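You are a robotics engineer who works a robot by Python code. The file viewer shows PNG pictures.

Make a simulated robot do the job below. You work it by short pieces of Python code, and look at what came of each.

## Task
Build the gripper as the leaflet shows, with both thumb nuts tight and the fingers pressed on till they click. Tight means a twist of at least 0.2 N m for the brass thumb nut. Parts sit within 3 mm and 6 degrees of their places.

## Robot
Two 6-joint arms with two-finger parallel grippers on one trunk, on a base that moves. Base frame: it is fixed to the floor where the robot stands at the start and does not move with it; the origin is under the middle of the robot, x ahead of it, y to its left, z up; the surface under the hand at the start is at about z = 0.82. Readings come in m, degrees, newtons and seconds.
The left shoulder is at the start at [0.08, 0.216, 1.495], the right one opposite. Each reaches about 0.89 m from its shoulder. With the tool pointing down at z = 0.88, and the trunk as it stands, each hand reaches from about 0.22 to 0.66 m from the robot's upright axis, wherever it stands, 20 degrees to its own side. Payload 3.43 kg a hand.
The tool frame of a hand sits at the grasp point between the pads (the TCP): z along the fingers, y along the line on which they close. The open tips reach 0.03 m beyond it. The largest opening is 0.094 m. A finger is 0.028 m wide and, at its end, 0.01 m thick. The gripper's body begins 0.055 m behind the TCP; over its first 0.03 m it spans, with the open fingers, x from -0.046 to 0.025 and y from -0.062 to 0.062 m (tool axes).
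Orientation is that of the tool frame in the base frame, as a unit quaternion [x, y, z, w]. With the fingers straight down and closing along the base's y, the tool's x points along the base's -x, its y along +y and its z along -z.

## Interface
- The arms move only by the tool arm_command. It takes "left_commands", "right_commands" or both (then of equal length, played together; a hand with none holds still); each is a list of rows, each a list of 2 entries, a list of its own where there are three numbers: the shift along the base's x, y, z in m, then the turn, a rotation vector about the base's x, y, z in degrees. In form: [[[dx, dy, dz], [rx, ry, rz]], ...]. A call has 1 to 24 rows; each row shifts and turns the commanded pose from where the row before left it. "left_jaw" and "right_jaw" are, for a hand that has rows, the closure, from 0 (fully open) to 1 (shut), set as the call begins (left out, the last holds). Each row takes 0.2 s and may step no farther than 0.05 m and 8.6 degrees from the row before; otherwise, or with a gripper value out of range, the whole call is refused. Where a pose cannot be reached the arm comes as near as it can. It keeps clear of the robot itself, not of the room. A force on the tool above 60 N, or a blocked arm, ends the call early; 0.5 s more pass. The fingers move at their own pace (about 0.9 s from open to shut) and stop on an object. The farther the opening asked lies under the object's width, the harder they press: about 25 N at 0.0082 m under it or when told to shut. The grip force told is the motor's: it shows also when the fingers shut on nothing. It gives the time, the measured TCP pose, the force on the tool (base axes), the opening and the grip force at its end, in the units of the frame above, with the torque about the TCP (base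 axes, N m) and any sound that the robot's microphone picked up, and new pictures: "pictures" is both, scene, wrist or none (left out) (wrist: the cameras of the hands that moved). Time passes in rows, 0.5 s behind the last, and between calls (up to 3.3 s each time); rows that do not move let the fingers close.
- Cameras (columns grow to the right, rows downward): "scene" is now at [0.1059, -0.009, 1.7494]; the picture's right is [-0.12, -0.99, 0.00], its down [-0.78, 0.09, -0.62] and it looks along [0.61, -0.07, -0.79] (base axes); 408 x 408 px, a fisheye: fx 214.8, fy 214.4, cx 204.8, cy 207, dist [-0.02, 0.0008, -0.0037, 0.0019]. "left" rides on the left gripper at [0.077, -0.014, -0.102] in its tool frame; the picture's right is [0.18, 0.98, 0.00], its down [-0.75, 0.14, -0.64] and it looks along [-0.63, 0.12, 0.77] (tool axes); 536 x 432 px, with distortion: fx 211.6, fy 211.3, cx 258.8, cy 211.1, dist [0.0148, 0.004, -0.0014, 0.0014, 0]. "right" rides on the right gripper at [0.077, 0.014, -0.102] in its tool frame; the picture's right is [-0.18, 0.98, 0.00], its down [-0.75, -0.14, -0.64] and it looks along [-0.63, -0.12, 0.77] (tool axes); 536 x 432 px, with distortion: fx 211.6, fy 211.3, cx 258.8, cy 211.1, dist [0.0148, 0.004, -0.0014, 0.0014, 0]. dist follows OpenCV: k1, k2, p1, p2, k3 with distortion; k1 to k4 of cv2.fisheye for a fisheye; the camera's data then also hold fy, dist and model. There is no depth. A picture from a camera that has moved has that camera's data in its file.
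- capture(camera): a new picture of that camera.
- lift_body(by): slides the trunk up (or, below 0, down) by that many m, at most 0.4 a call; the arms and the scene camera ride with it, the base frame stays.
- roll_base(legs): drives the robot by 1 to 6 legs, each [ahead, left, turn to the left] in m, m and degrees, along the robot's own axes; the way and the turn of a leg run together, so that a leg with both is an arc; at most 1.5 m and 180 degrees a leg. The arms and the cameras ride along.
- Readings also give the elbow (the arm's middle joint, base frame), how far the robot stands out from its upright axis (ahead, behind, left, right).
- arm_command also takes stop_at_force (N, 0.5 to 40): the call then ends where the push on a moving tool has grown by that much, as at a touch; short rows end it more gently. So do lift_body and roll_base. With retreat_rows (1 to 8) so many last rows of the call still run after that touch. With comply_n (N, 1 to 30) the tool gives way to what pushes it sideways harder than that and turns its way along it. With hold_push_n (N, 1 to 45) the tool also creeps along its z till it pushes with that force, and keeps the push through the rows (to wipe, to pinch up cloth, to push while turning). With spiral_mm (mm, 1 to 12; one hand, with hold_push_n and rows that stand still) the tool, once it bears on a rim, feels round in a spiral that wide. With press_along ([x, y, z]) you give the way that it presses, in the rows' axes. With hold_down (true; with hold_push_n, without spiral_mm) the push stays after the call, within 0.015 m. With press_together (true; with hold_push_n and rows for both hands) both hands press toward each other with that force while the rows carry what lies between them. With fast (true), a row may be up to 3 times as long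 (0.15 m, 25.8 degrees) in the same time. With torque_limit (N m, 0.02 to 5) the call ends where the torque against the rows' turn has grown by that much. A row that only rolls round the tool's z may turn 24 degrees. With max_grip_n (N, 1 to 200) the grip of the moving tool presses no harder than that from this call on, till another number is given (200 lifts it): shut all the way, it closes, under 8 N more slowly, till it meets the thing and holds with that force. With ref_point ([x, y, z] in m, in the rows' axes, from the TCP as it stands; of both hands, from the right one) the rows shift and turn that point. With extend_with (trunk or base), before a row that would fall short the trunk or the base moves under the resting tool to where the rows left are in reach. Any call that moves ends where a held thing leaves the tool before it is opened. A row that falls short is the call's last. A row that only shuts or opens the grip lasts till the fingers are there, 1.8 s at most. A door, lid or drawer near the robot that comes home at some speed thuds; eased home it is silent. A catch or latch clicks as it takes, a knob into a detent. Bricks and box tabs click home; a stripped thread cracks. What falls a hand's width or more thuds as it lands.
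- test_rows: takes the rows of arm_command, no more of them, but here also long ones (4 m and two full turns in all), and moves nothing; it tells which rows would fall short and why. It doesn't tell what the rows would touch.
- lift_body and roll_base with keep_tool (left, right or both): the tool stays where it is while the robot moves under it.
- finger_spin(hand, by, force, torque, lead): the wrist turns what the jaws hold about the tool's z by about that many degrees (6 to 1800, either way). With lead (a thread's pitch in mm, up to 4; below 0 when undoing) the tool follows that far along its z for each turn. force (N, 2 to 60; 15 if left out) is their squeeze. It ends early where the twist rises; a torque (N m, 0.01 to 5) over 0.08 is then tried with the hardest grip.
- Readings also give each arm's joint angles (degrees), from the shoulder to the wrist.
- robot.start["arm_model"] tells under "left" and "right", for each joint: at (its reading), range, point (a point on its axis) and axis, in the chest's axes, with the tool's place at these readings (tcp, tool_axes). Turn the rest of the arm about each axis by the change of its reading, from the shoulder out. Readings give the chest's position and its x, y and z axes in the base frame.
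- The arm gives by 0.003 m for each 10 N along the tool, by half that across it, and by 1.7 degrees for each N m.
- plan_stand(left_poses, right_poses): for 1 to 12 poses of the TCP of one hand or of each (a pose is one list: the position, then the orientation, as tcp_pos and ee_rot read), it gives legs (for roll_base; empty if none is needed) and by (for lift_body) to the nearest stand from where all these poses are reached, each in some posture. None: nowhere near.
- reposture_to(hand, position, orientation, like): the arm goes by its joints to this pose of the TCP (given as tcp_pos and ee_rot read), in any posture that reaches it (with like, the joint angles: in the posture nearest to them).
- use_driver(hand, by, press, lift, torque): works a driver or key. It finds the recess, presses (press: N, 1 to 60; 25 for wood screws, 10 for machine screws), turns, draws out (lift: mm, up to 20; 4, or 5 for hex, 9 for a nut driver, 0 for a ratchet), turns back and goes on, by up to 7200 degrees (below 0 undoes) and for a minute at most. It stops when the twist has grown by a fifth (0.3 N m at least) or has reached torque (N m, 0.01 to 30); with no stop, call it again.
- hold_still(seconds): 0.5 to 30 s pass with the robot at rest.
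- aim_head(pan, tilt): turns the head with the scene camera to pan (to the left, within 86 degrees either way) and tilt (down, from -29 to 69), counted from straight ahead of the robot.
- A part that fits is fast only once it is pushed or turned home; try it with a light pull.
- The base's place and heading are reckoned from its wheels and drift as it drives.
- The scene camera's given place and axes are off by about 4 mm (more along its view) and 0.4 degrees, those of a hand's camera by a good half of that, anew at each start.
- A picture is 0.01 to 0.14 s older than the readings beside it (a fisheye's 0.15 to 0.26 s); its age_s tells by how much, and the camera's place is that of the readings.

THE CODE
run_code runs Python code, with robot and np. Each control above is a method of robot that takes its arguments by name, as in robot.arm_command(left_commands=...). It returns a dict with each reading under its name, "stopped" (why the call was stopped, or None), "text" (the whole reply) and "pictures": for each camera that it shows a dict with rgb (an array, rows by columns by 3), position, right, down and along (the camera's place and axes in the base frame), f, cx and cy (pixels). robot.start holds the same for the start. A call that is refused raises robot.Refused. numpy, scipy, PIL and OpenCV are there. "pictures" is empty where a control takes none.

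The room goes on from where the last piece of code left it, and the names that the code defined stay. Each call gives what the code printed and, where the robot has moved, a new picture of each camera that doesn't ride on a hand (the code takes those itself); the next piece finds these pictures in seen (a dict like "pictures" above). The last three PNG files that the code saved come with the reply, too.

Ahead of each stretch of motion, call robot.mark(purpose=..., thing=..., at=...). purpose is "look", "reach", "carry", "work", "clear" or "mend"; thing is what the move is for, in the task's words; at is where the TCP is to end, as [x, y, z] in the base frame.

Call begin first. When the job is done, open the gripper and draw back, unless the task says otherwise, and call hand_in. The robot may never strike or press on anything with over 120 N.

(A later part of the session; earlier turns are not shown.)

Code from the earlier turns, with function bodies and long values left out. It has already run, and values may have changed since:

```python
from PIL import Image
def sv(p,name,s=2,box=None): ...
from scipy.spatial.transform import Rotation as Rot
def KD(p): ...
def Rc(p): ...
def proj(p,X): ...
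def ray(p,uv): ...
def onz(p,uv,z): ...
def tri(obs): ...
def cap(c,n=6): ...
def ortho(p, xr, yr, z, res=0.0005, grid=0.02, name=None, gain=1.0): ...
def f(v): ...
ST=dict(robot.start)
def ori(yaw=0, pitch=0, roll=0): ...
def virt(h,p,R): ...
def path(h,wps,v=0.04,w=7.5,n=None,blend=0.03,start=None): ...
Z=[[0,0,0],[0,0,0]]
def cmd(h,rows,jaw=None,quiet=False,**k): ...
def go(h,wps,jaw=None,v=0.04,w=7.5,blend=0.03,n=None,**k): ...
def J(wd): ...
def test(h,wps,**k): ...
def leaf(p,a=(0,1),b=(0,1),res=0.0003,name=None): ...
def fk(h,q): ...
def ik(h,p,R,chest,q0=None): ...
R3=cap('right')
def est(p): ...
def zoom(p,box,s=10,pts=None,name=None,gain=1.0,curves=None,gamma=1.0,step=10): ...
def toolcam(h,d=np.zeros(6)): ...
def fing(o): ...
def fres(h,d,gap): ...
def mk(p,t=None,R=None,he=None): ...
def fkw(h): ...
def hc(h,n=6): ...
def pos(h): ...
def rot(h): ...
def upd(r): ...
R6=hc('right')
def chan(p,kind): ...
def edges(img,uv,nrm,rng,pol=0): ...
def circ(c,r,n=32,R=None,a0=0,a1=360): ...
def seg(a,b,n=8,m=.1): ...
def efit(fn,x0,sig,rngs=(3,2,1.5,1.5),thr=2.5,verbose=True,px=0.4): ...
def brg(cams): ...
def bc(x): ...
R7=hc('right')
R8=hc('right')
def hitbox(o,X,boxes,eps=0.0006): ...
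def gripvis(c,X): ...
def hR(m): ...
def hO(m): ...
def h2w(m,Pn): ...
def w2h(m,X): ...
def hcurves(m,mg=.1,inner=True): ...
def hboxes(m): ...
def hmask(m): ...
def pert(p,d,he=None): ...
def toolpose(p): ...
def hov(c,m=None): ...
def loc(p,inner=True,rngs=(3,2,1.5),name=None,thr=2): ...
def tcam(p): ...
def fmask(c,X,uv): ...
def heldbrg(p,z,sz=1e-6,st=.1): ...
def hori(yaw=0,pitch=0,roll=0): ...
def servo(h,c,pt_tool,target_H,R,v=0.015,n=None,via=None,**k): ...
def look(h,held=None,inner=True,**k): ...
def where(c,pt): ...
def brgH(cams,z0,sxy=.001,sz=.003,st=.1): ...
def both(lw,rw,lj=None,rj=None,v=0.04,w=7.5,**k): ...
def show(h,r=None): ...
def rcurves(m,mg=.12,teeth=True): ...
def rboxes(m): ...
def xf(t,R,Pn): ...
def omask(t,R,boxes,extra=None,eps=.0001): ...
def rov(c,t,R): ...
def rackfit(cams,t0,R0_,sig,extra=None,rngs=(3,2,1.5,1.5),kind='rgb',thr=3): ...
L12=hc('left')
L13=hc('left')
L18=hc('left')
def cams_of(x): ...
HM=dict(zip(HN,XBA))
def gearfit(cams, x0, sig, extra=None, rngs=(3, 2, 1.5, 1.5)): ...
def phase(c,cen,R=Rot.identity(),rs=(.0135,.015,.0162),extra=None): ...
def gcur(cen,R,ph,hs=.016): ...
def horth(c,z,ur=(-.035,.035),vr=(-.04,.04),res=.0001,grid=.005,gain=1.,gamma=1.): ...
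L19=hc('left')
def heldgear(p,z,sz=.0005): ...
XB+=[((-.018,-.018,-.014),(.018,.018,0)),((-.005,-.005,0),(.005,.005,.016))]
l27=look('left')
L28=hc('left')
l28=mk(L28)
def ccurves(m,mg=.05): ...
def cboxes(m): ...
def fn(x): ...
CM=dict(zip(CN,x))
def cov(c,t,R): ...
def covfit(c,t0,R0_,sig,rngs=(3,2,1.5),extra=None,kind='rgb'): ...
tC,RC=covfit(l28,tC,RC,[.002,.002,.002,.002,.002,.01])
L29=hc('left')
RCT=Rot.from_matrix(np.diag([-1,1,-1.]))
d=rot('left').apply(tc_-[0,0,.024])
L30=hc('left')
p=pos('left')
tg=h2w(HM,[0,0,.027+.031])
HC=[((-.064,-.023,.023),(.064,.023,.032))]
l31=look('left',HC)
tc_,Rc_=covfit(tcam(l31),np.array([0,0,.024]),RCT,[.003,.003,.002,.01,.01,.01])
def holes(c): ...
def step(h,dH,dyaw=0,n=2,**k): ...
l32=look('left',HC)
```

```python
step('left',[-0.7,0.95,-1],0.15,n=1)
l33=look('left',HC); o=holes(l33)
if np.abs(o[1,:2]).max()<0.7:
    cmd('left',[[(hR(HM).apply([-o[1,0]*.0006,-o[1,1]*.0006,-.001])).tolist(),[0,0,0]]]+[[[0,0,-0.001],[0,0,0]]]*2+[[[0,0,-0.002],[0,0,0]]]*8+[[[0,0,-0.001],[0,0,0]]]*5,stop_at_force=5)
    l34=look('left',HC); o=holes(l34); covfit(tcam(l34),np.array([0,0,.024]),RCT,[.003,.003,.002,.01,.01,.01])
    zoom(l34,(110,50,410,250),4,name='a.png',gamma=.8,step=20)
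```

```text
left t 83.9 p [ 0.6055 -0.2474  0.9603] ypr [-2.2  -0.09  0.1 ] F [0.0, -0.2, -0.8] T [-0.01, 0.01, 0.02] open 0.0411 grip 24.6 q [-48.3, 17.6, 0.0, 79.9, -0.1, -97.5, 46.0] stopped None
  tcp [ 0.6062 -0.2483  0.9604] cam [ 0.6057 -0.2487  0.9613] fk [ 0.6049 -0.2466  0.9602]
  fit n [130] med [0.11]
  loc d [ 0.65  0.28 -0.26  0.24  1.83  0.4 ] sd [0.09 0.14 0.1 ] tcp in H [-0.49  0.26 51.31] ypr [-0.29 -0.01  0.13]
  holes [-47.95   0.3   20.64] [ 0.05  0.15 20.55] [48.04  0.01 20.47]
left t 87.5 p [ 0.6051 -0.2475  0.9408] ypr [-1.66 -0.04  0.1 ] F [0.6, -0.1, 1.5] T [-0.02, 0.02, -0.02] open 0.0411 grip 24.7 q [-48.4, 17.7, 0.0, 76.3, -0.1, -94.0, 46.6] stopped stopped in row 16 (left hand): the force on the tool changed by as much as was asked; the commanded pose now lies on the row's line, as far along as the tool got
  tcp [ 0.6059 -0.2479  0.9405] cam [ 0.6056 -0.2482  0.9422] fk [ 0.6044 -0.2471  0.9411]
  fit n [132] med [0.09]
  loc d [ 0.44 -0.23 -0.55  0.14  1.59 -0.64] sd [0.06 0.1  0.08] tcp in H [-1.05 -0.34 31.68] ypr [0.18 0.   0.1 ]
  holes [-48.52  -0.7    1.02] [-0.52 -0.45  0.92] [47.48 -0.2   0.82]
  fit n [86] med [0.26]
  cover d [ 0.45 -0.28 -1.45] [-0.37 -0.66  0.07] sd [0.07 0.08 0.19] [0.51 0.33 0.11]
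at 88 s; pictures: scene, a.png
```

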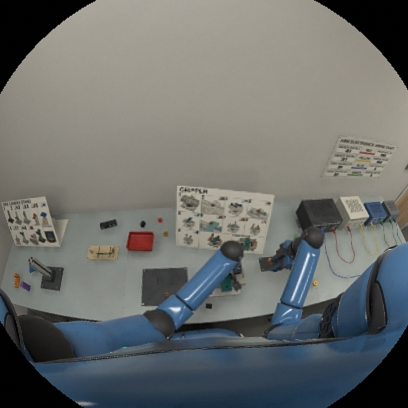

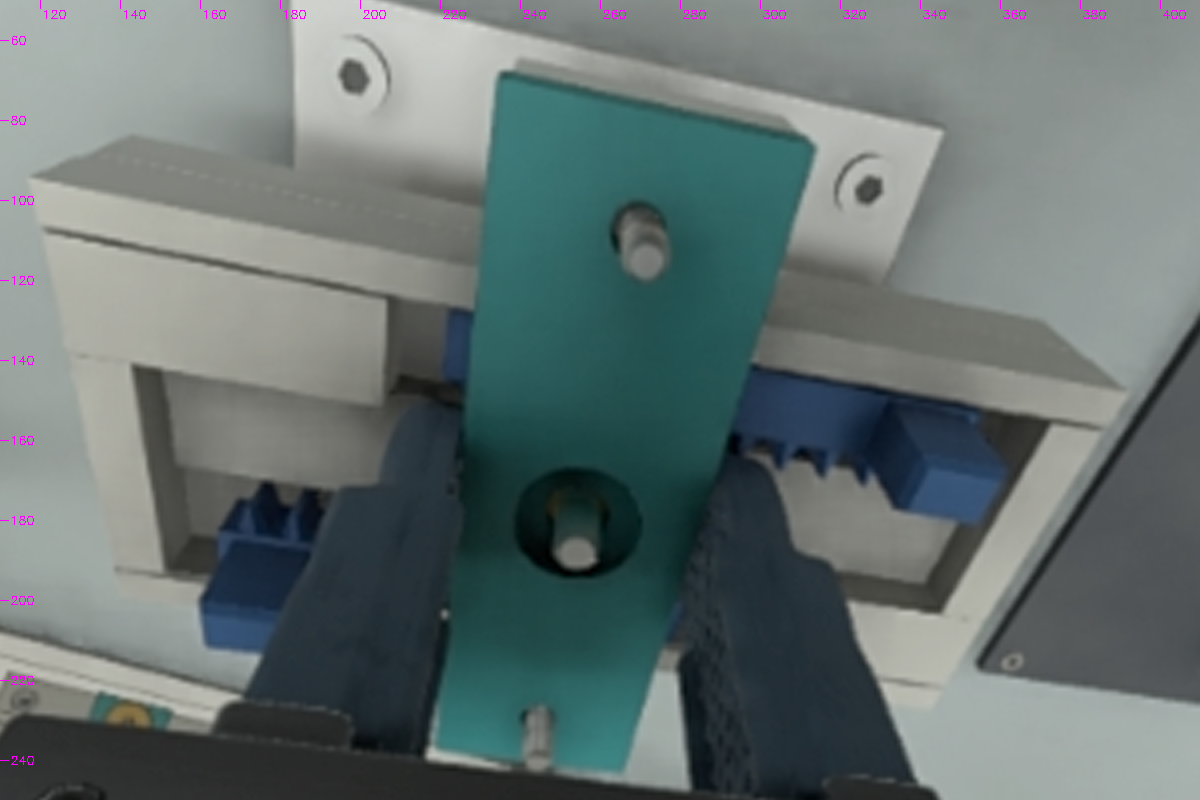

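```python
p=pos('left')
robot.mark(purpose='clear',thing='cover',at=(p+[0,0,.04]).tolist())
cmd('left',[Z,Z,Z,[[0,0,.008],[0,0,0]],[[0,0,.016],[0,0,0]],[[0,0,.016],[0,0,0]]],jaw=J(0.048))
XB+=[((-.064,-.0225,-.001),(.064,.0225,.008))]
l35=look('left')
t_,R_=covfit(l35,h2w(HM,[0,0,.007]),hR(HM),[.001,.001,.002,.02,.02,.02]); print('cover top in H',w2h(HM,t_)*1000)
def brgW(cams,x0,sig,rngs=(3,2,1.5)):
    def fn(x):
        R=Rot.from_rotvec([x[3],x[4],0]); Pn=np.r_[circ(x[:3],.00919,40,R),circ(x[:3],.00596,24,R)]
        return [(c,'red',Pn,fmask) for c in cams]
    x,sd=efit(fn,x0,sig,rngs=rngs,verbose=False); n_=Rot.from_rotvec([x[3],x[4],0]).apply([0,0,1])
    print('  brg',np.round(x[:3]*1000,1),'tilt',round(np.degrees(np.arccos(n_[2])),1),'az',round(np.degrees(np.arctan2(n_[1],n_[0])),1),np.round(sd*1000,1)); return x
xs=[]
for p_ in (R6,R7,R8,L18,L19,L28,L29):
    xs.append(brgW([mk(p_)],[.5768,.0005,.8375,.48,.45],[.003,.003,.0015,.2,.2],rngs=(5,3,2,1.5)))
zoom(l35,(130,50,390,230),4,name='a.png',gamma=.8,step=20,curves=cov(l35,t_,R_)[:4])
u,v=proj(mk(L19),xs[4][:3])[0]; u2,v2=proj(mk(L29),xs[6][:3])[0]
Image.fromarray(np.hstack([zoom(L19,(int(u)-30,int(v)-35,int(u)+35,int(v)+25),9,gamma=.6),zoom(L29,(int(u2)-30,int(v2)-30,int(u2)+35,int(v2)+30),9,gamma=.6)])).save('b.png')
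```

```text
left t 89.7 p [ 0.605  -0.2469  0.9807] ypr [-1.71 -0.04  0.04] F [-0.2, -0.5, 0.9] T [-0.02, -0.01, -0.01] open 0.0482 grip 0.1 q [-48.3, 17.7, 0.0, 83.5, -0.1, -101.2, 46.4] stopped None
  tcp [ 0.6055 -0.2475  0.9803] cam [ 0.6061 -0.2468  0.9822] fk [ 0.6045 -0.2463  0.9812]
  fit n [151] med [0.1]
  loc d [ 0.59 -0.2  -0.04 -0.06  1.03  0.64] sd [0.1  0.14 0.12] tcp in H [-0.85  0.59 72.19] ypr [ 0.18 -0.01  0.09]
  fit n [130] med [0.13]
  cover d [-0.29 -0.46  0.53] [0.08 0.06 0.29] sd [0.09 0.05 0.27] [0.65 0.23 0.08]
cover top in H [-0.271  -0.4739  7.5269]
  brg [576.6   1.  838. ] tilt 38.0 az -46.7 [ 0.1  0.2  0.6 13.6 13.1]
  brg [577.1   2.1 838.3] tilt 37.9 az -47.2 [ 0.1  0.1  0.6 12.9 12.4]
  brg [576.9   1.5 838.2] tilt 37.8 az -46.7 [ 0.1  0.1  0.6 13.  12.5]
  brg [576.7   0.8 838.4] tilt 25.0 az -63.5 [ 0.7  0.5  1.3 51.2 40.2]
  brg [576.2   1.3 837.8] tilt 35.7 az -49.1 [ 0.9  0.8  1.4 34.5 28.7]
  brg [576.3   2.1 838. ] tilt 36.8 az -48.9 [ 0.5  0.4  1.  83.  95.2]
  brg [576.2   1.7 837.7] tilt 38.7 az -46.8 [  0.5   0.4   0.7 101.   96.6]
at 90 s; pictures: scene, a.png, b.png
```

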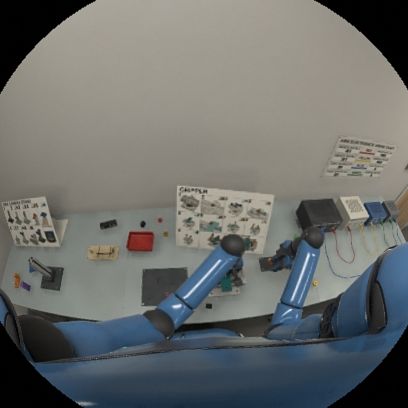

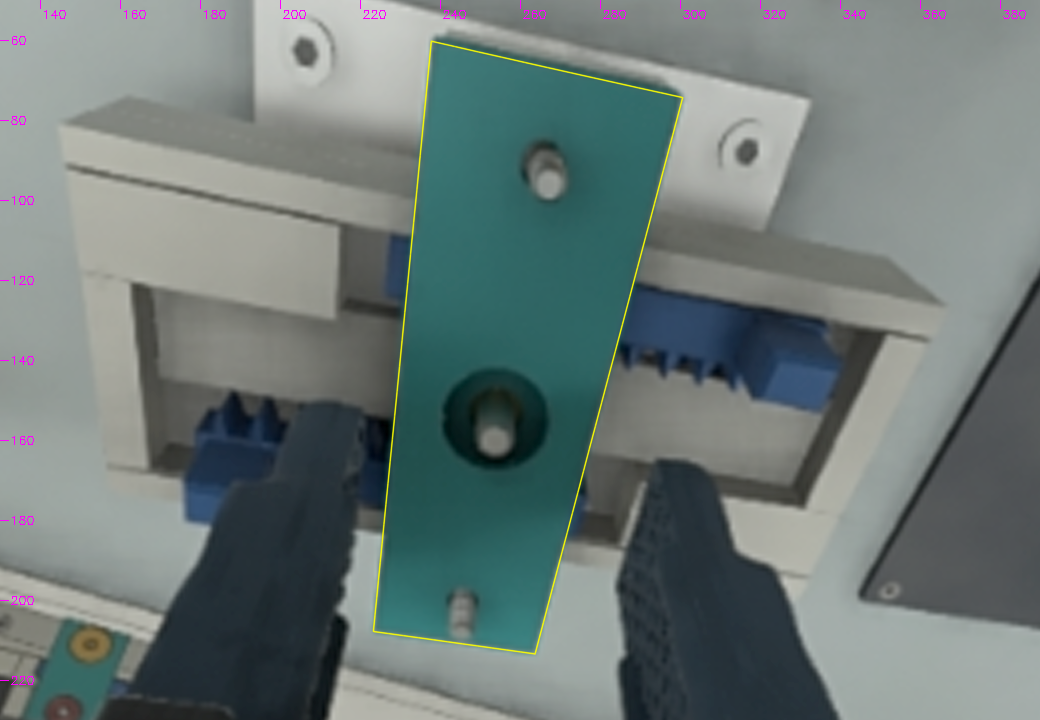

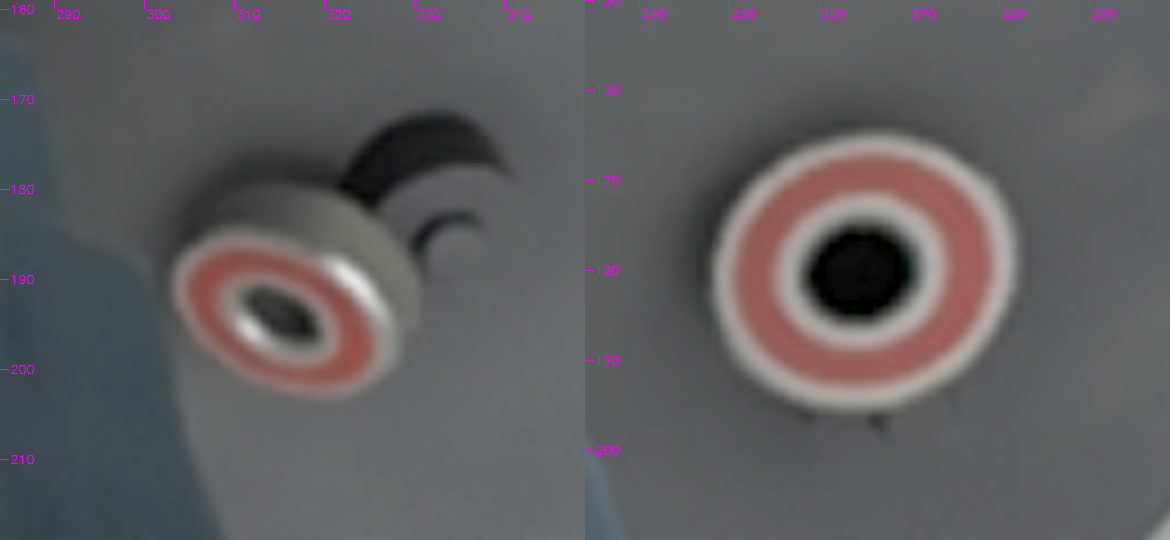

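```python
BA_=np.array([.5766,.0015,.838]); Rg=ori(-47,-37.9); pt=np.array([-.004,0,.0255])
print(Rg.apply([0,0,1]),Rg.apply([1,0,0]))
tg=BA_-Rg.apply(pt); pre=tg-Rg.apply([0,0,.025])
ch=np.array(ST['chest position']); print(ik('left',tg,Rg,ch),ik('left',pre,Rg,ch))
wps=[((0.615,-0.12,0.975),ori(-22,-12)),(tg-Rg.apply([0,0,.055]),ori(-45,-34)),(pre,Rg)]
rows=path('left',wps,v=.03)+[Z]
t=robot.test_rows(left_commands=rows); print(t['text'])
if 'every row' in t['text']:
    robot.mark(purpose='reach',thing='bearing',at=tg.tolist())
    cmd('left',rows,jaw=J(.036))
    L36=hc('left'); l36=mk(L36)
    xa=brgW([l36],[*BA_,.48,.45],[.003,.003,.001,.1,.1],rngs=(5,3,2,1.5))
    zoom(l36,(200,110,310,210),8,gamma=.6,name='a.png')
```

```text
[-0.4189  0.4493 -0.7891] [-0.5382  0.5771  0.6143]
(array([ -28.,   16.,    0.,   56.,  -12., -108.,  -19.]), 0.0, array([0.415, 0.036, 1.157])) (array([ -29.,   17.,    0.,   58.,  -12., -111.,  -19.]), 0.0, array([0.42 , 0.031, 1.16 ]))
every row is in reach
left t 92.4 p [ 0.5955 -0.0193  0.8791] ypr [-47.31  37.89  -0.16] F [-0.1, -1.0, 0.1] T [0.02, 0.0, 0.02] open 0.0364 grip 0.1 q [-28.7, 17.2, 0.0, 57.7, -12.0, -110.9, -19.3] stopped None
  tcp [ 0.596  -0.0201  0.8789] cam [ 0.5964 -0.0199  0.8807] fk [ 0.595  -0.0186  0.8793]
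  brg [575.5   2.3 837.8] tilt 37.5 az -45.8 [ 0.1  0.2  0.8 26.3 24.6]
at 92 s; pictures: scene, a.png
```

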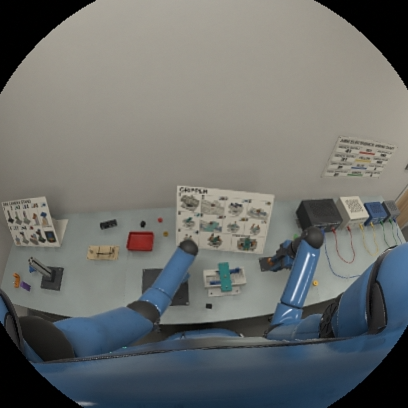

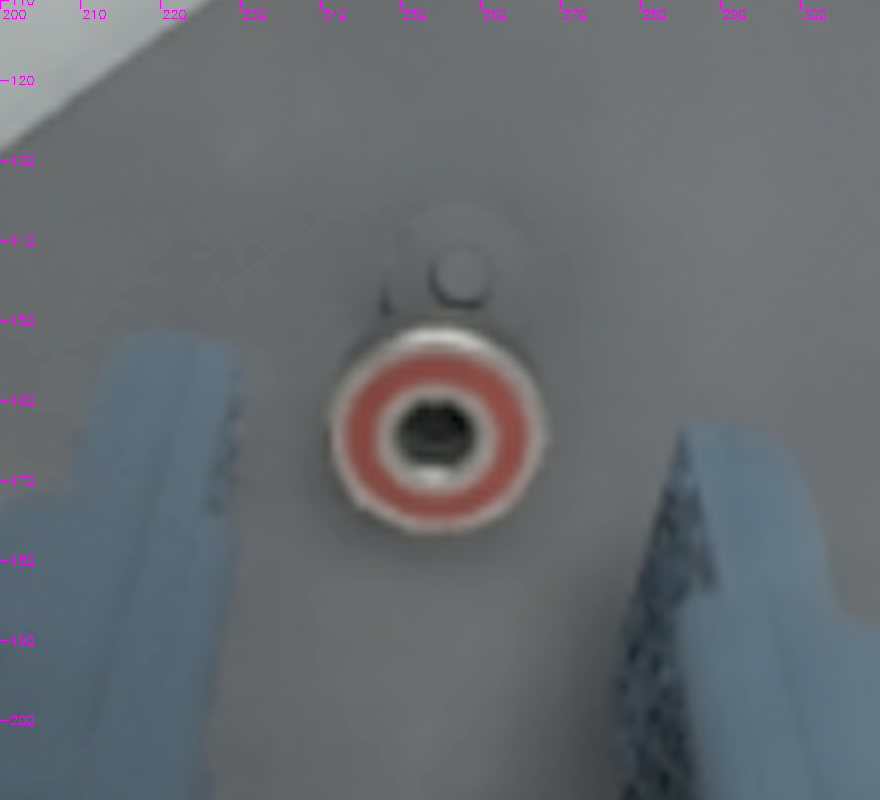

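```python
tg2=(xa[:3]*.7+BA_*.3)-Rg.apply(pt); d=tg2-(pre+l36['t'])/2; print(d)
cmd('left',[[(d*f_).tolist(),[0,0,0]] for f_ in (.25,.3,.25,.13,.07)]+[Z])
L37=hc('left'); x37=heldbrg(L37,.0255,sz=.001) if False else None
def heldbrg(p,p0,sz=1e-6,st=.1,rngs=(3,2,1.5)):
    c=tcam(p)
    def fn(x):
        R=Rot.from_rotvec([x[3],x[4],0]); return [(c,'red',np.r_[circ(x[:3],.00919,60,R),circ(x[:3],.00596,36,R)],fmask)]
    x,sd=efit(fn,[*p0,0,0],[.003,.003,sz,st,st],rngs=rngs,px=.25); print('  held',np.round(x[:3]*1000,2),np.round(np.degrees(x[3:]),1),np.round(sd*1000,2)); return x
x37=heldbrg(L37,pt,.002); l37=mk(L37); print(l37['R'].inv().apply(xa[:3]-l37['t']))
zoom(l37,(200,110,310,210),8,gamma=.6,name='a.png')
```

```text
[-0.0113  0.012  -0.0195]
left t 93.7 p [ 0.5849 -0.0078  0.8611] ypr [-47.23  37.87  -0.11] F [-0.1, 0.1, -0.5] T [-0.01, 0.03, 0.0] open 0.0364 grip 0.1 q [-28.0, 15.8, 0.0, 56.1, -12.2, -107.8, -19.2] stopped None
  tcp [ 0.5852 -0.0087  0.8617] cam [ 0.5845 -0.009   0.8601] fk [ 0.5845 -0.0069  0.8605]
  fit n [96] med [0.05]
  held [-3.8   0.55 27.26] [ 0.2 -1. ] [ 0.32  0.06  0.52 11.77 11.46]
[-0.0032  0.0002  0.0265]
at 94 s; pictures: scene, a.png
```

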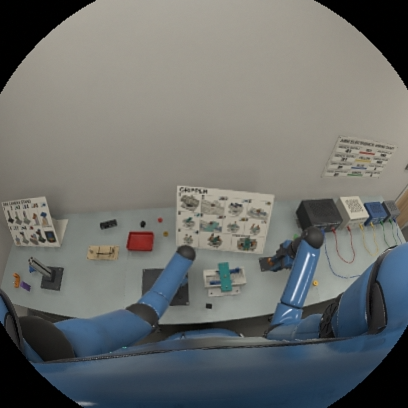

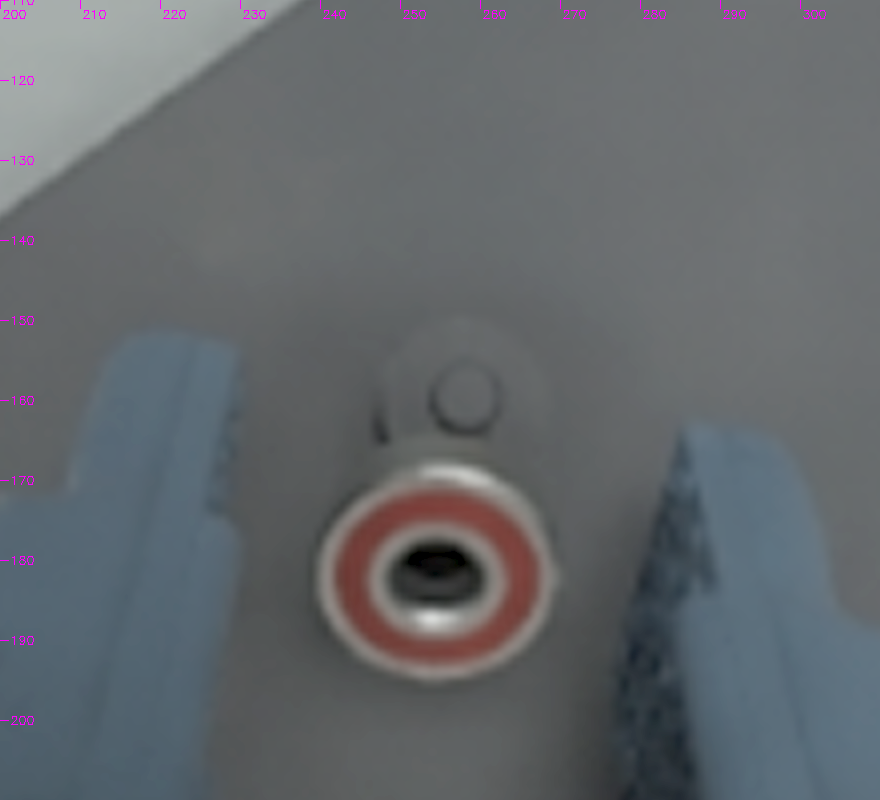

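```python
cmd('left',[[Rg.apply([0,.0004,.0017]).tolist(),[0,0,0]],Z,Z,Z],jaw=1,max_grip_n=18)
L38=hc('left'); x38=heldbrg(L38,[-.004,0,.0255],.0015)
assert 0.019<ST['left_opening']<0.0225
robot.mark(purpose='carry',thing='bearing',at=h2w(HM,[-.004,0,.037]).tolist())
p=pos('left'); pb=x38[:3]+[0,0,.007]; tg=h2w(HM,[0,0,.024])-hori(0).apply(pb)
wps=[(p-Rg.apply([0,0,.03])+[0,0,.025],None),((0.605,-0.13,0.985),ori(-15,-10)),((tg[0],tg[1],0.99),hori(0)),(tg,None)]
cmd('left',path('left',wps,v=.03)+[Z])
HB2=[((-.018,-.013,.024),(.010,.013,.034))]
l39=look('left',HB2); x39=heldbrg(l39,x38[:3],.001); pb=x39[:3]+Rot.from_rotvec([x39[3],x39[4],0]).apply([0,0,.007]); print(where(l39,pb))
def topfit(cams,x0,sig=(.001,.001,.001,.0005)):
    x,sd=efit(lambda x:[(c,'rgb',h2w(HM,circ(x[:3],x[3],24)),fmask) for c in cams],x0,sig,rngs=(2,1.5,1.2),thr=4); print('  top',x*1000,sd*1000); return x
topfit([l34,l35],[0,-.0005,.0165,.003],(.001,.001,.0005,.0005)); topfit([l27],[0,-.0005,.0165,.003],(.001,.001,.0005,.0005))
zoom(l39,(200,110,310,210),8,gamma=.6,name='a.png')
```

```text
left t 95.4 p [ 0.5845 -0.0069  0.8597] ypr [-47.28  38.07  -0.11] F [-0.4, 0.4, 0.2] T [0.01, 0.04, 0.01] open 0.0211 grip 15.1 q [-27.9, 15.8, 0.0, 55.8, -12.3, -107.7, -19.3] stopped None
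   extra {'left_mean force': [0.01, 0.27, 0.55], 'right_mean force': [0.14, -0.05, -0.19]}
  tcp [ 0.5854 -0.0082  0.86  ] cam [ 0.5853 -0.0082  0.861 ] fk [ 0.5837 -0.0056  0.8595]
  fit n [91] med [0.08]
  held [-3.92 -0.03 25.58] [ 0.6 -1.6] [ 0.41  0.08  0.65 12.7  13.35]
left t 96.3 p [ 0.5933 -0.0213  0.8991] ypr [-46.53  37.46   0.25] F [0.7, -0.2, 0.8] T [-0.03, 0.02, 0.03] open 0.0211 grip 14.9 q [-28.9, 15.4, 0.0, 64.2, -12.0, -115.2, -19.4] stopped None
   extra {'left hand out of reach, approached as far as the arm can': 'row 3 (row 3: joint 5 at its end (1 is at the shoulder); short by 0.021 m and 4.0 degrees)'}
  tcp [ 0.5936 -0.0223  0.8992] cam [ 0.5947 -0.022   0.8985] fk [ 0.593  -0.0203  0.8989]
  fit n [0] med [None]
  loc d [0. 0. 0. 0. 0. 0.] sd [1. 1. 1.] tcp in H [-20.32 225.75 -10.1 ] ypr [-44.68  37.43   0.26]
  fit n [91] med [0.08]
  held [-4.02 -0.   25.73] [-0.1 -1.9] [ 0.37  0.08  0.59 13.11 12.58]
[-31.95 237.48 -38.67]
  fit n [24, 24] med [0.12, 0.1]
  top [ 0.0309 -0.4031 16.1591  3.1021] [0.2528 0.079  0.4183 0.0512]
  fit n [23] med [0.19]
  top [-0.0143 -0.5197 16.4973  2.9705] [0.2608 0.123  0.4856 0.0834]
at 96 s; pictures: scene, a.png
```

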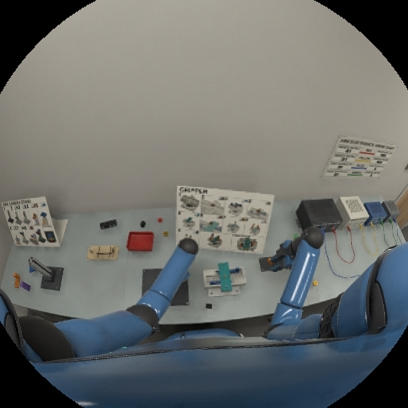

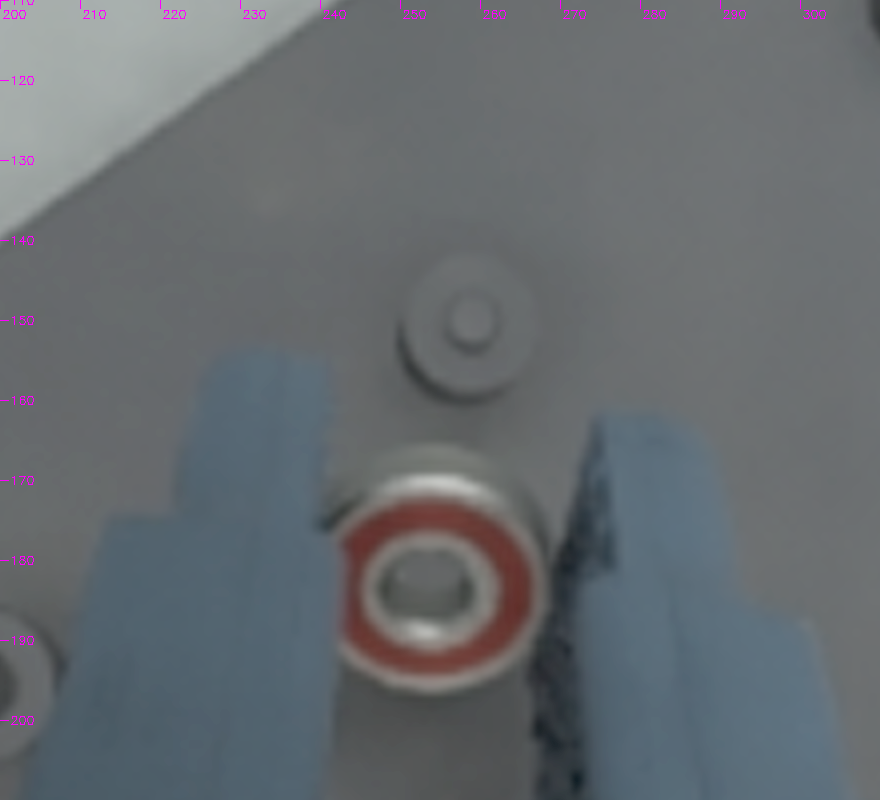

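```python
def run(h,wps,jaw=None,v=.035,w=7.5,settle=1,blend=.03,**k):
    rows=path(h,wps,v=v,w=w,blend=blend)+[Z]*settle
    assert len(rows)<=24,len(rows)
    t=robot.test_rows(**{h+'_commands':rows})
    if 'every row' not in t['text']: raise RuntimeError(t['text'])
    return cmd(h,rows,jaw,**k)
pb=np.array([-.0041,0,.0327]); tg=h2w(HM,[0,-.0004,.024])-hori(0).apply(pb)
run('left',[((0.598,-0.08,0.96),ori(-25,-6)),((0.60,-0.16,0.99),hori(-5)),((tg[0],tg[1],0.99),hori(0)),(tg,None)],v=.03)
l39=look('left',HB2); x39=heldbrg(l39,x38[:3],.001); print(where(l39,pb))
zoom(l39,(200,110,310,210),8,gamma=.6,name='a.png')
```

```text
left t 99.3 p [ 0.604  -0.246   0.9651] ypr [-2.09 -0.22 -0.04] F [0.4, -0.2, 0.8] T [0.01, 0.0, 0.02] open 0.0211 grip 14.5 q [-48.4, 17.2, 0.0, 81.3, -0.1, -98.3, 46.2] stopped None
  tcp [ 0.605  -0.2467  0.9652] cam [ 0.6031 -0.2467  0.9658] fk [ 0.603  -0.2454  0.965 ]
  fit n [150] med [0.1]
  loc d [ 0.56 -0.61  0.18 -0.02  1.31 -0.19] sd [0.09 0.12 0.11] tcp in H [-2.49  0.78 56.44] ypr [-0.23 -0.18 -0.06]
  fit n [80] med [0.25]
  held [-4.67  0.22 26.27] [-4.4 -7.9] [ 0.47  0.1   0.75 25.76 24.03]
[ 1.71  0.73 23.75]
at 99 s; pictures: scene, a.png
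```

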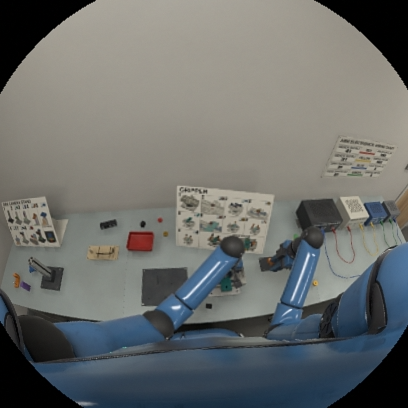

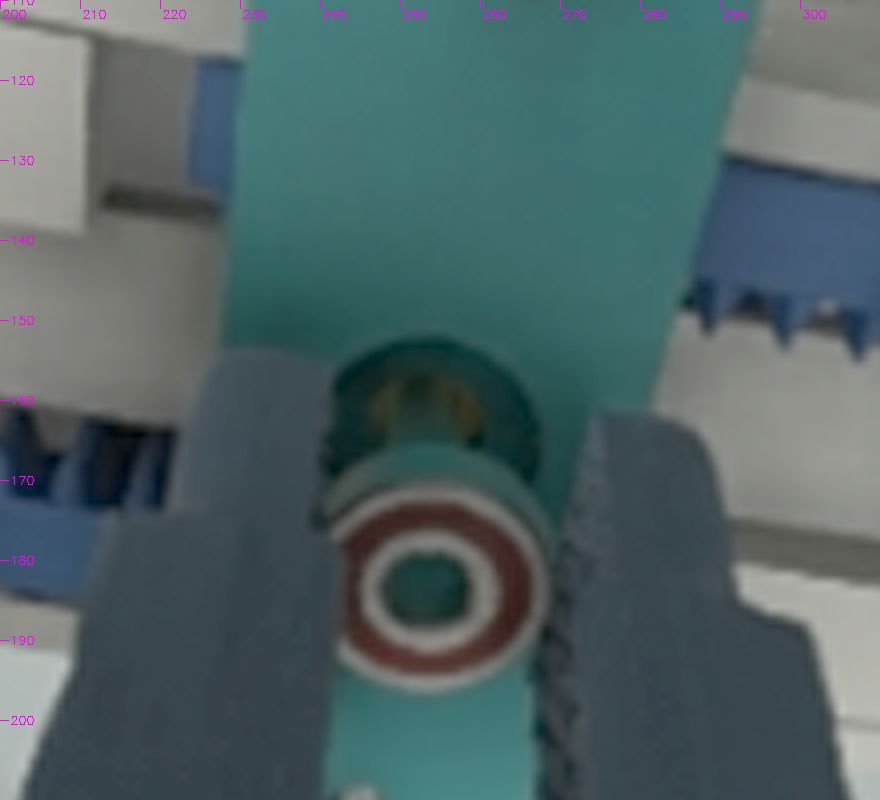

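```python
step('left',[-1.3,-0.9,-4.5],n=3)
l40=look('left',HB2); w=where(l40,pb); print(w)
e=np.array([0,-0.45])-w[:2]
if np.linalg.norm(e)>0.45:
    step('left',[*(e*.85),min(0,17.3-w[2])],n=1)
    l40=look('left',HB2); w=where(l40,pb); print(w); e=np.array([0,-0.45])-w[:2]
if np.linalg.norm(e)<0.8:
    cmd('left',[[hR(HM).apply([*(e*.0006),-.001]).tolist(),[0,0,0]]]+[[[0,0,-0.001],[0,0,0]]]*16,stop_at_force=4)
    l41=look('left',HB2); print(where(l41,pb))
    zoom(l41,(200,120,310,220),8,gamma=.6,name='a.png')
```

```text
left t 100.2 p [ 0.603  -0.2483  0.9616] ypr [-2.2  -0.25 -0.06] F [-0.9, -0.3, 0.4] T [0.01, 0.02, 0.03] open 0.0211 grip 15.4 q [-48.6, 17.3, 0.0, 80.6, -0.1, -97.6, 46.3] stopped None
  tcp [ 0.6036 -0.249   0.9614] cam [ 0.6037 -0.2496  0.9621] fk [ 0.6024 -0.2477  0.9618]
  fit n [147] med [0.08]
  loc d [ 0.44  0.09 -0.23  0.35  0.82  1.17] sd [0.08 0.12 0.1 ] tcp in H [-3.03 -0.98 52.55] ypr [-0.26 -0.23 -0.04]
[ 1.2  -1.03 19.86]
left t 100.9 p [ 0.6014 -0.2472  0.9589] ypr [-2.2  -0.32 -0.12] F [-0.2, 0.4, -1.0] T [0.01, -0.03, -0.01] open 0.0211 grip 14.4 q [-48.7, 17.0, 0.0, 80.5, -0.1, -97.2, 46.4] stopped None
  tcp [ 0.6021 -0.2476  0.9589] cam [ 0.6011 -0.2486  0.9596] fk [ 0.6008 -0.2469  0.9588]
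  fit n [145] med [0.11]
  loc d [ 1.    0.08 -0.05 -0.18  1.67  0.32] sd [0.08 0.11 0.1 ] tcp in H [-4.4  -0.03 50.02] ypr [-0.29 -0.22 -0.13]
[-0.17 -0.12 17.34]
left t 104.2 p [ 0.6014 -0.2476  0.9475] ypr [-2.15 -0.22 -0.09] F [0.4, -0.5, 1.2] T [0.01, 0.03, 0.0] open 0.0211 grip 14.7 q [-48.7, 17.1, 0.0, 78.3, -0.1, -95.2, 46.5] stopped stopped in row 14 (left hand): the force on the tool changed by as much as was asked; the commanded pose now lies on the row's line, as far along as the tool got
  tcp [ 0.6019 -0.2483  0.9476] cam [ 0.6026 -0.2489  0.9484] fk [ 0.6009 -0.2469  0.9473]
  fit n [144] med [0.11]
  loc d [ 0.54 -0.1  -0.17 -0.34  1.46  0.12] sd [0.07 0.1  0.09] tcp in H [-4.41 -0.45 38.53] ypr [-0.26 -0.16 -0.08]
[-0.21 -0.52  5.84]
at 104 s; pictures: scene, a.png
```

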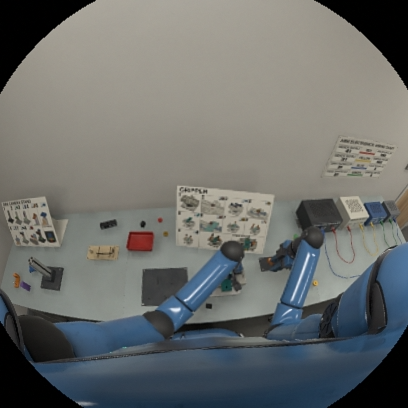

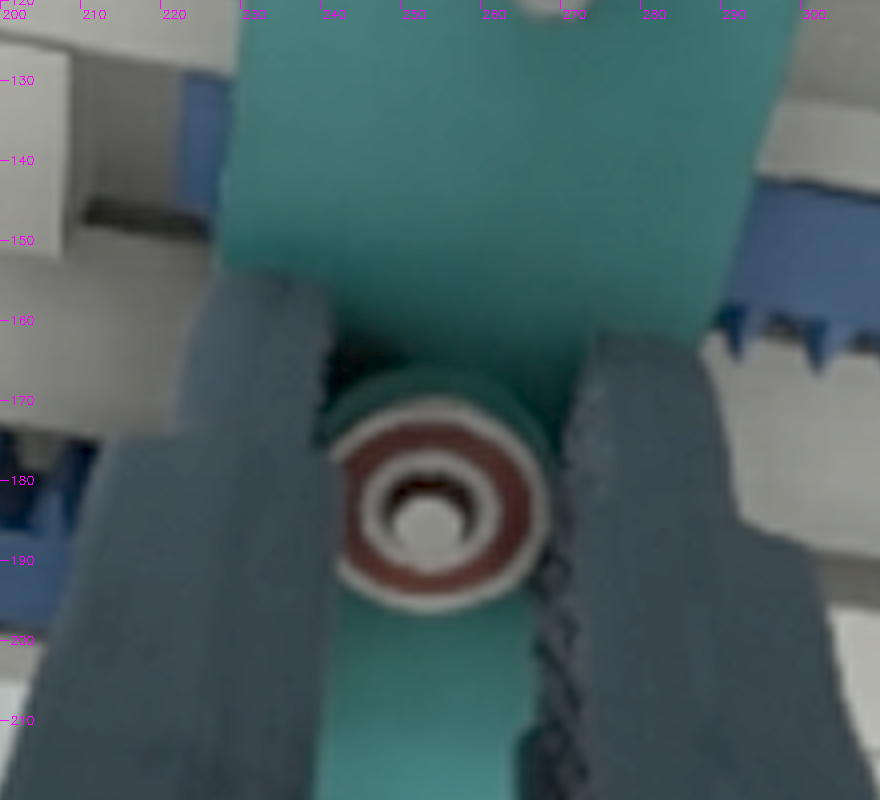

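```python
p=pos('left')
robot.mark(purpose='clear',thing='bearing',at=(p+[0,0,.035]).tolist())
cmd('left',[Z,Z,Z,[[0,0,.008],[0,0,0]],[[0,0,.014],[0,0,0]],[[0,0,.014],[0,0,0]]],jaw=J(0.04))
l42=look('left')
x,sd=efit(lambda x:[(l42,'rgb',h2w(HM,np.r_[circ(x[:3],.00919,40),circ(x[:3],.00596,24)]),fmask)],[-.0002,-.0005,.0105],[.0002,.001,.003],rngs=(1.5,1.2)); print(x*1000,sd*1000)
zoom(l42,(200,110,310,210),8,gamma=.6,name='a.png')
S4=cap('scene',10)
zoom(S4,(110,190,340,320),6,name='b.png',step=20)
l12=mk(L12); l13=mk(L13)
print(proj(l12,[[.9,.004,.825],[.968,.13,.835]]))
Image.fromarray(np.vstack([zoom(l12,(0,70,240,270),4,step=20,gamma=.8)])).save('c.png')
```

```text
left t 106.4 p [ 0.6012 -0.247   0.9837] ypr [-2.19 -0.35 -0.15] F [-1.4, -0.2, -0.9] T [-0.02, -0.01, -0.02] open 0.0399 grip 0.1 q [-48.7, 17.2, 0.0, 84.7, -0.1, -101.5, 46.4] stopped None
  tcp [ 0.6015 -0.2469  0.9835] cam [ 0.6025 -0.249   0.9836] fk [ 0.6009 -0.2471  0.9838]
  fit n [147] med [0.08]
  loc d [ 0.17 -0.12 -0.13  1.15  1.8   0.82] sd [0.11 0.15 0.12] tcp in H [-4.95 -0.28 74.58] ypr [-0.25 -0.26 -0.07]
  fit n [64] med [0.18]
[-0.1334  0.1117 10.3339] [0.1853 0.0776 0.3959]
[[ 93.0166 123.4713]
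 [ 72.5007 231.3268]]
at 106 s; pictures: scene, a.png, b.png, c.png
```

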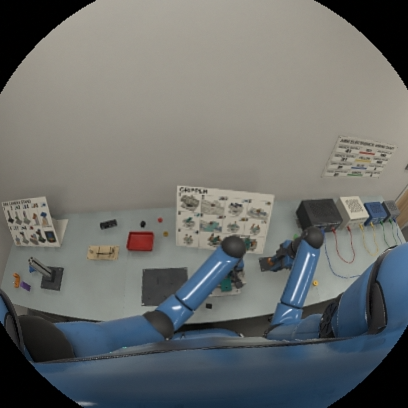

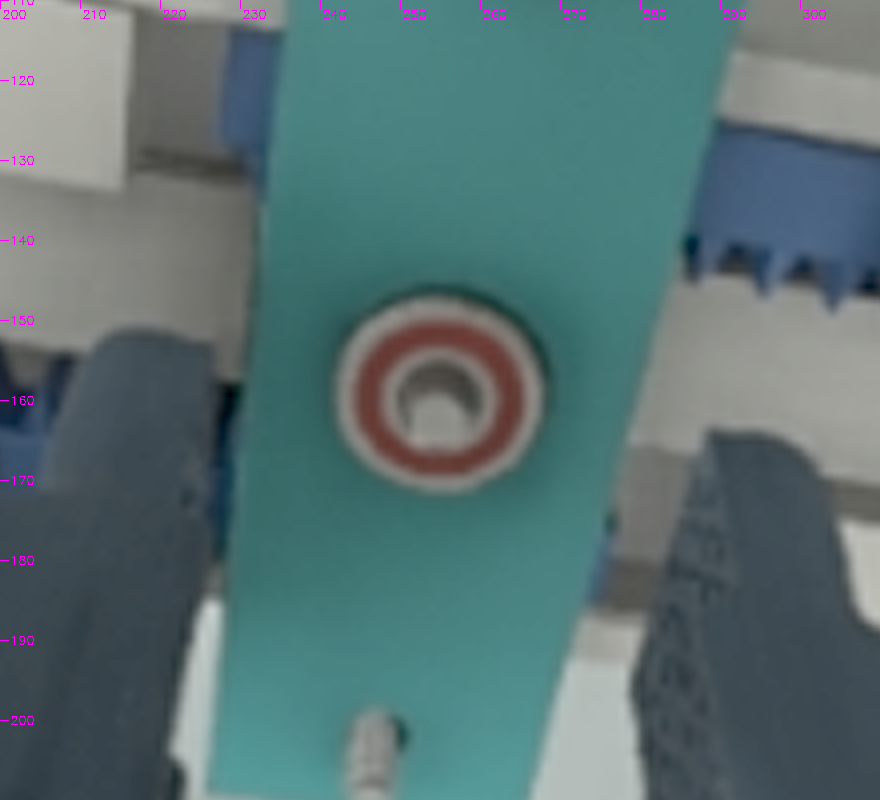

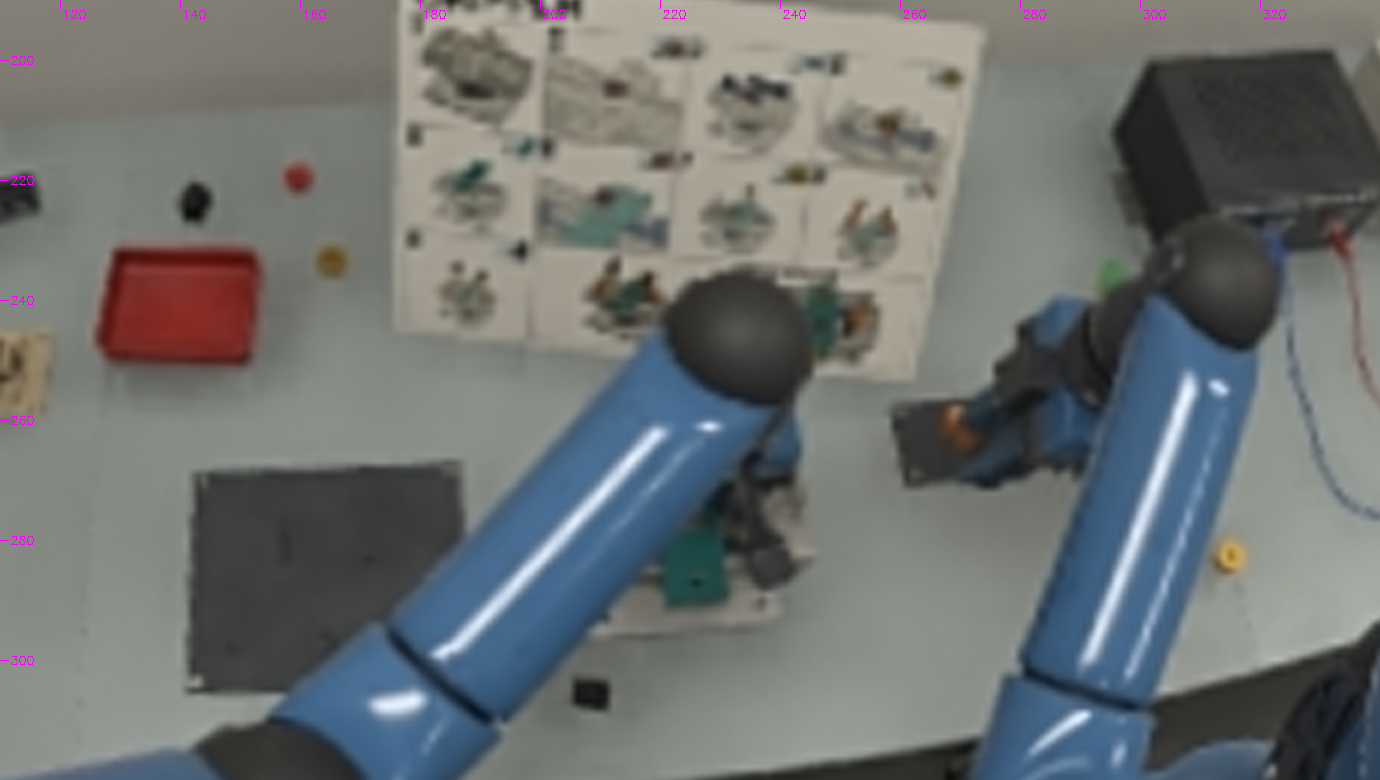

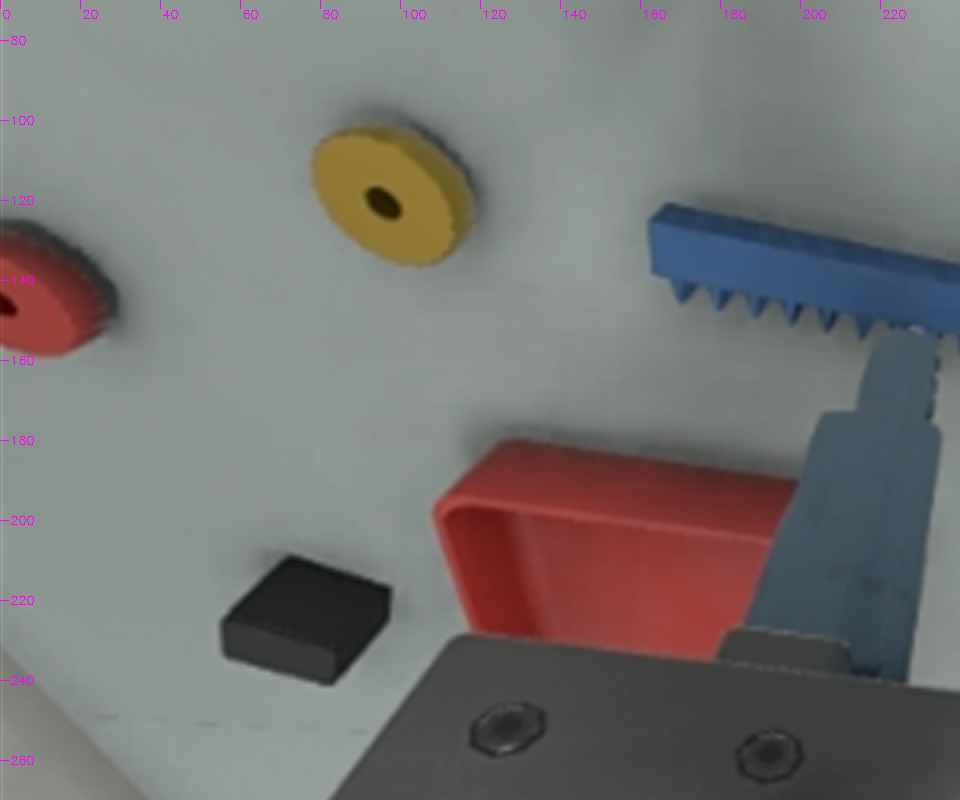

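```python
N1=onz(l12,(96,120.5),.828); print(N1,onz(S4,(165.3,233.5),.826),tri([(l12,(96,120.5)),(mk(R3|dict(h='right',tcp=np.array([0.7354,-0.2465,0.9842]),quat=np.array([0.061,0.933,-0.027,0.353]),open=.094)),(998/2-.25,98/2-.25))]))
N2=onz(S4,(315,282.5),.826); print(N2)
XB+=[((-.012,-.012,0),(.012,.012,.012))]
lw=[((0.68,-0.12,1.02),ori(-35)),((0.81,0.03,1.04),ori(-100))]
rw=[((0.56,-0.56,0.99),ori(35)),((N2[0],N2[1],0.94),ori(3)),((N2[0],N2[1],0.895),ori(0))]
n_=max(len(path('left',lw)),len(path('right',rw)))
t=robot.test_rows(left_commands=path('left',lw,n=n_),right_commands=path('right',rw,n=n_)); print(t['text'])
if 'every row' in t['text']:
    robot.mark(purpose='reach',thing='brass thumb nut',at=[N2[0],N2[1],0.852])
    both(lw,rw,rj=J(0.042))
    R16=hc('right'); c16=mk(R16); L43=hc('left'); l43=mk(L43)
    sv(R16,'a.png',2.5,(0,0,536,330)); sv(L43,'b.png',2.5,(0,0,536,330))
```

```text
[0.8944 0.0002 0.828 ] [0.8949 0.0072 0.826 ] (array([ 0.8898, -0.001 ,  0.8331]), [array([1.74, 1.09]), array([-1.64,  1.22])])
[ 0.5191 -0.684   0.826 ]
every row is in reach
left t 109.9 p [0.8108 0.0313 1.0388] ypr [-100.03    0.23    0.13] F [-0.3, 0.1, -0.6] T [-0.04, -0.01, 0.0] open 0.0399 grip 0.0 q [-7.7, 28.2, 0.0, 77.7, -0.2, -105.7, -92.5] stopped None
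right t 109.9 p [ 0.518  -0.684   0.8944] ypr [0.14 0.06 0.02] F [0.6, -0.7, 0.0] T [-0.04, 0.03, -0.01] open 0.0416 grip 0.1 q [57.8, 10.0, 0.0, 78.6, -0.1, -88.7, -57.9] stopped None
  tcp [ 0.5188 -0.685   0.8941] cam [ 0.5201 -0.6837  0.8957] fk [ 0.5172 -0.683   0.8947]
  tcp [0.8111 0.031  1.0382] cam [0.8095 0.0285 1.0398] fk [0.8105 0.0316 1.0394]
at 110 s; pictures: scene, a.png, b.png
```

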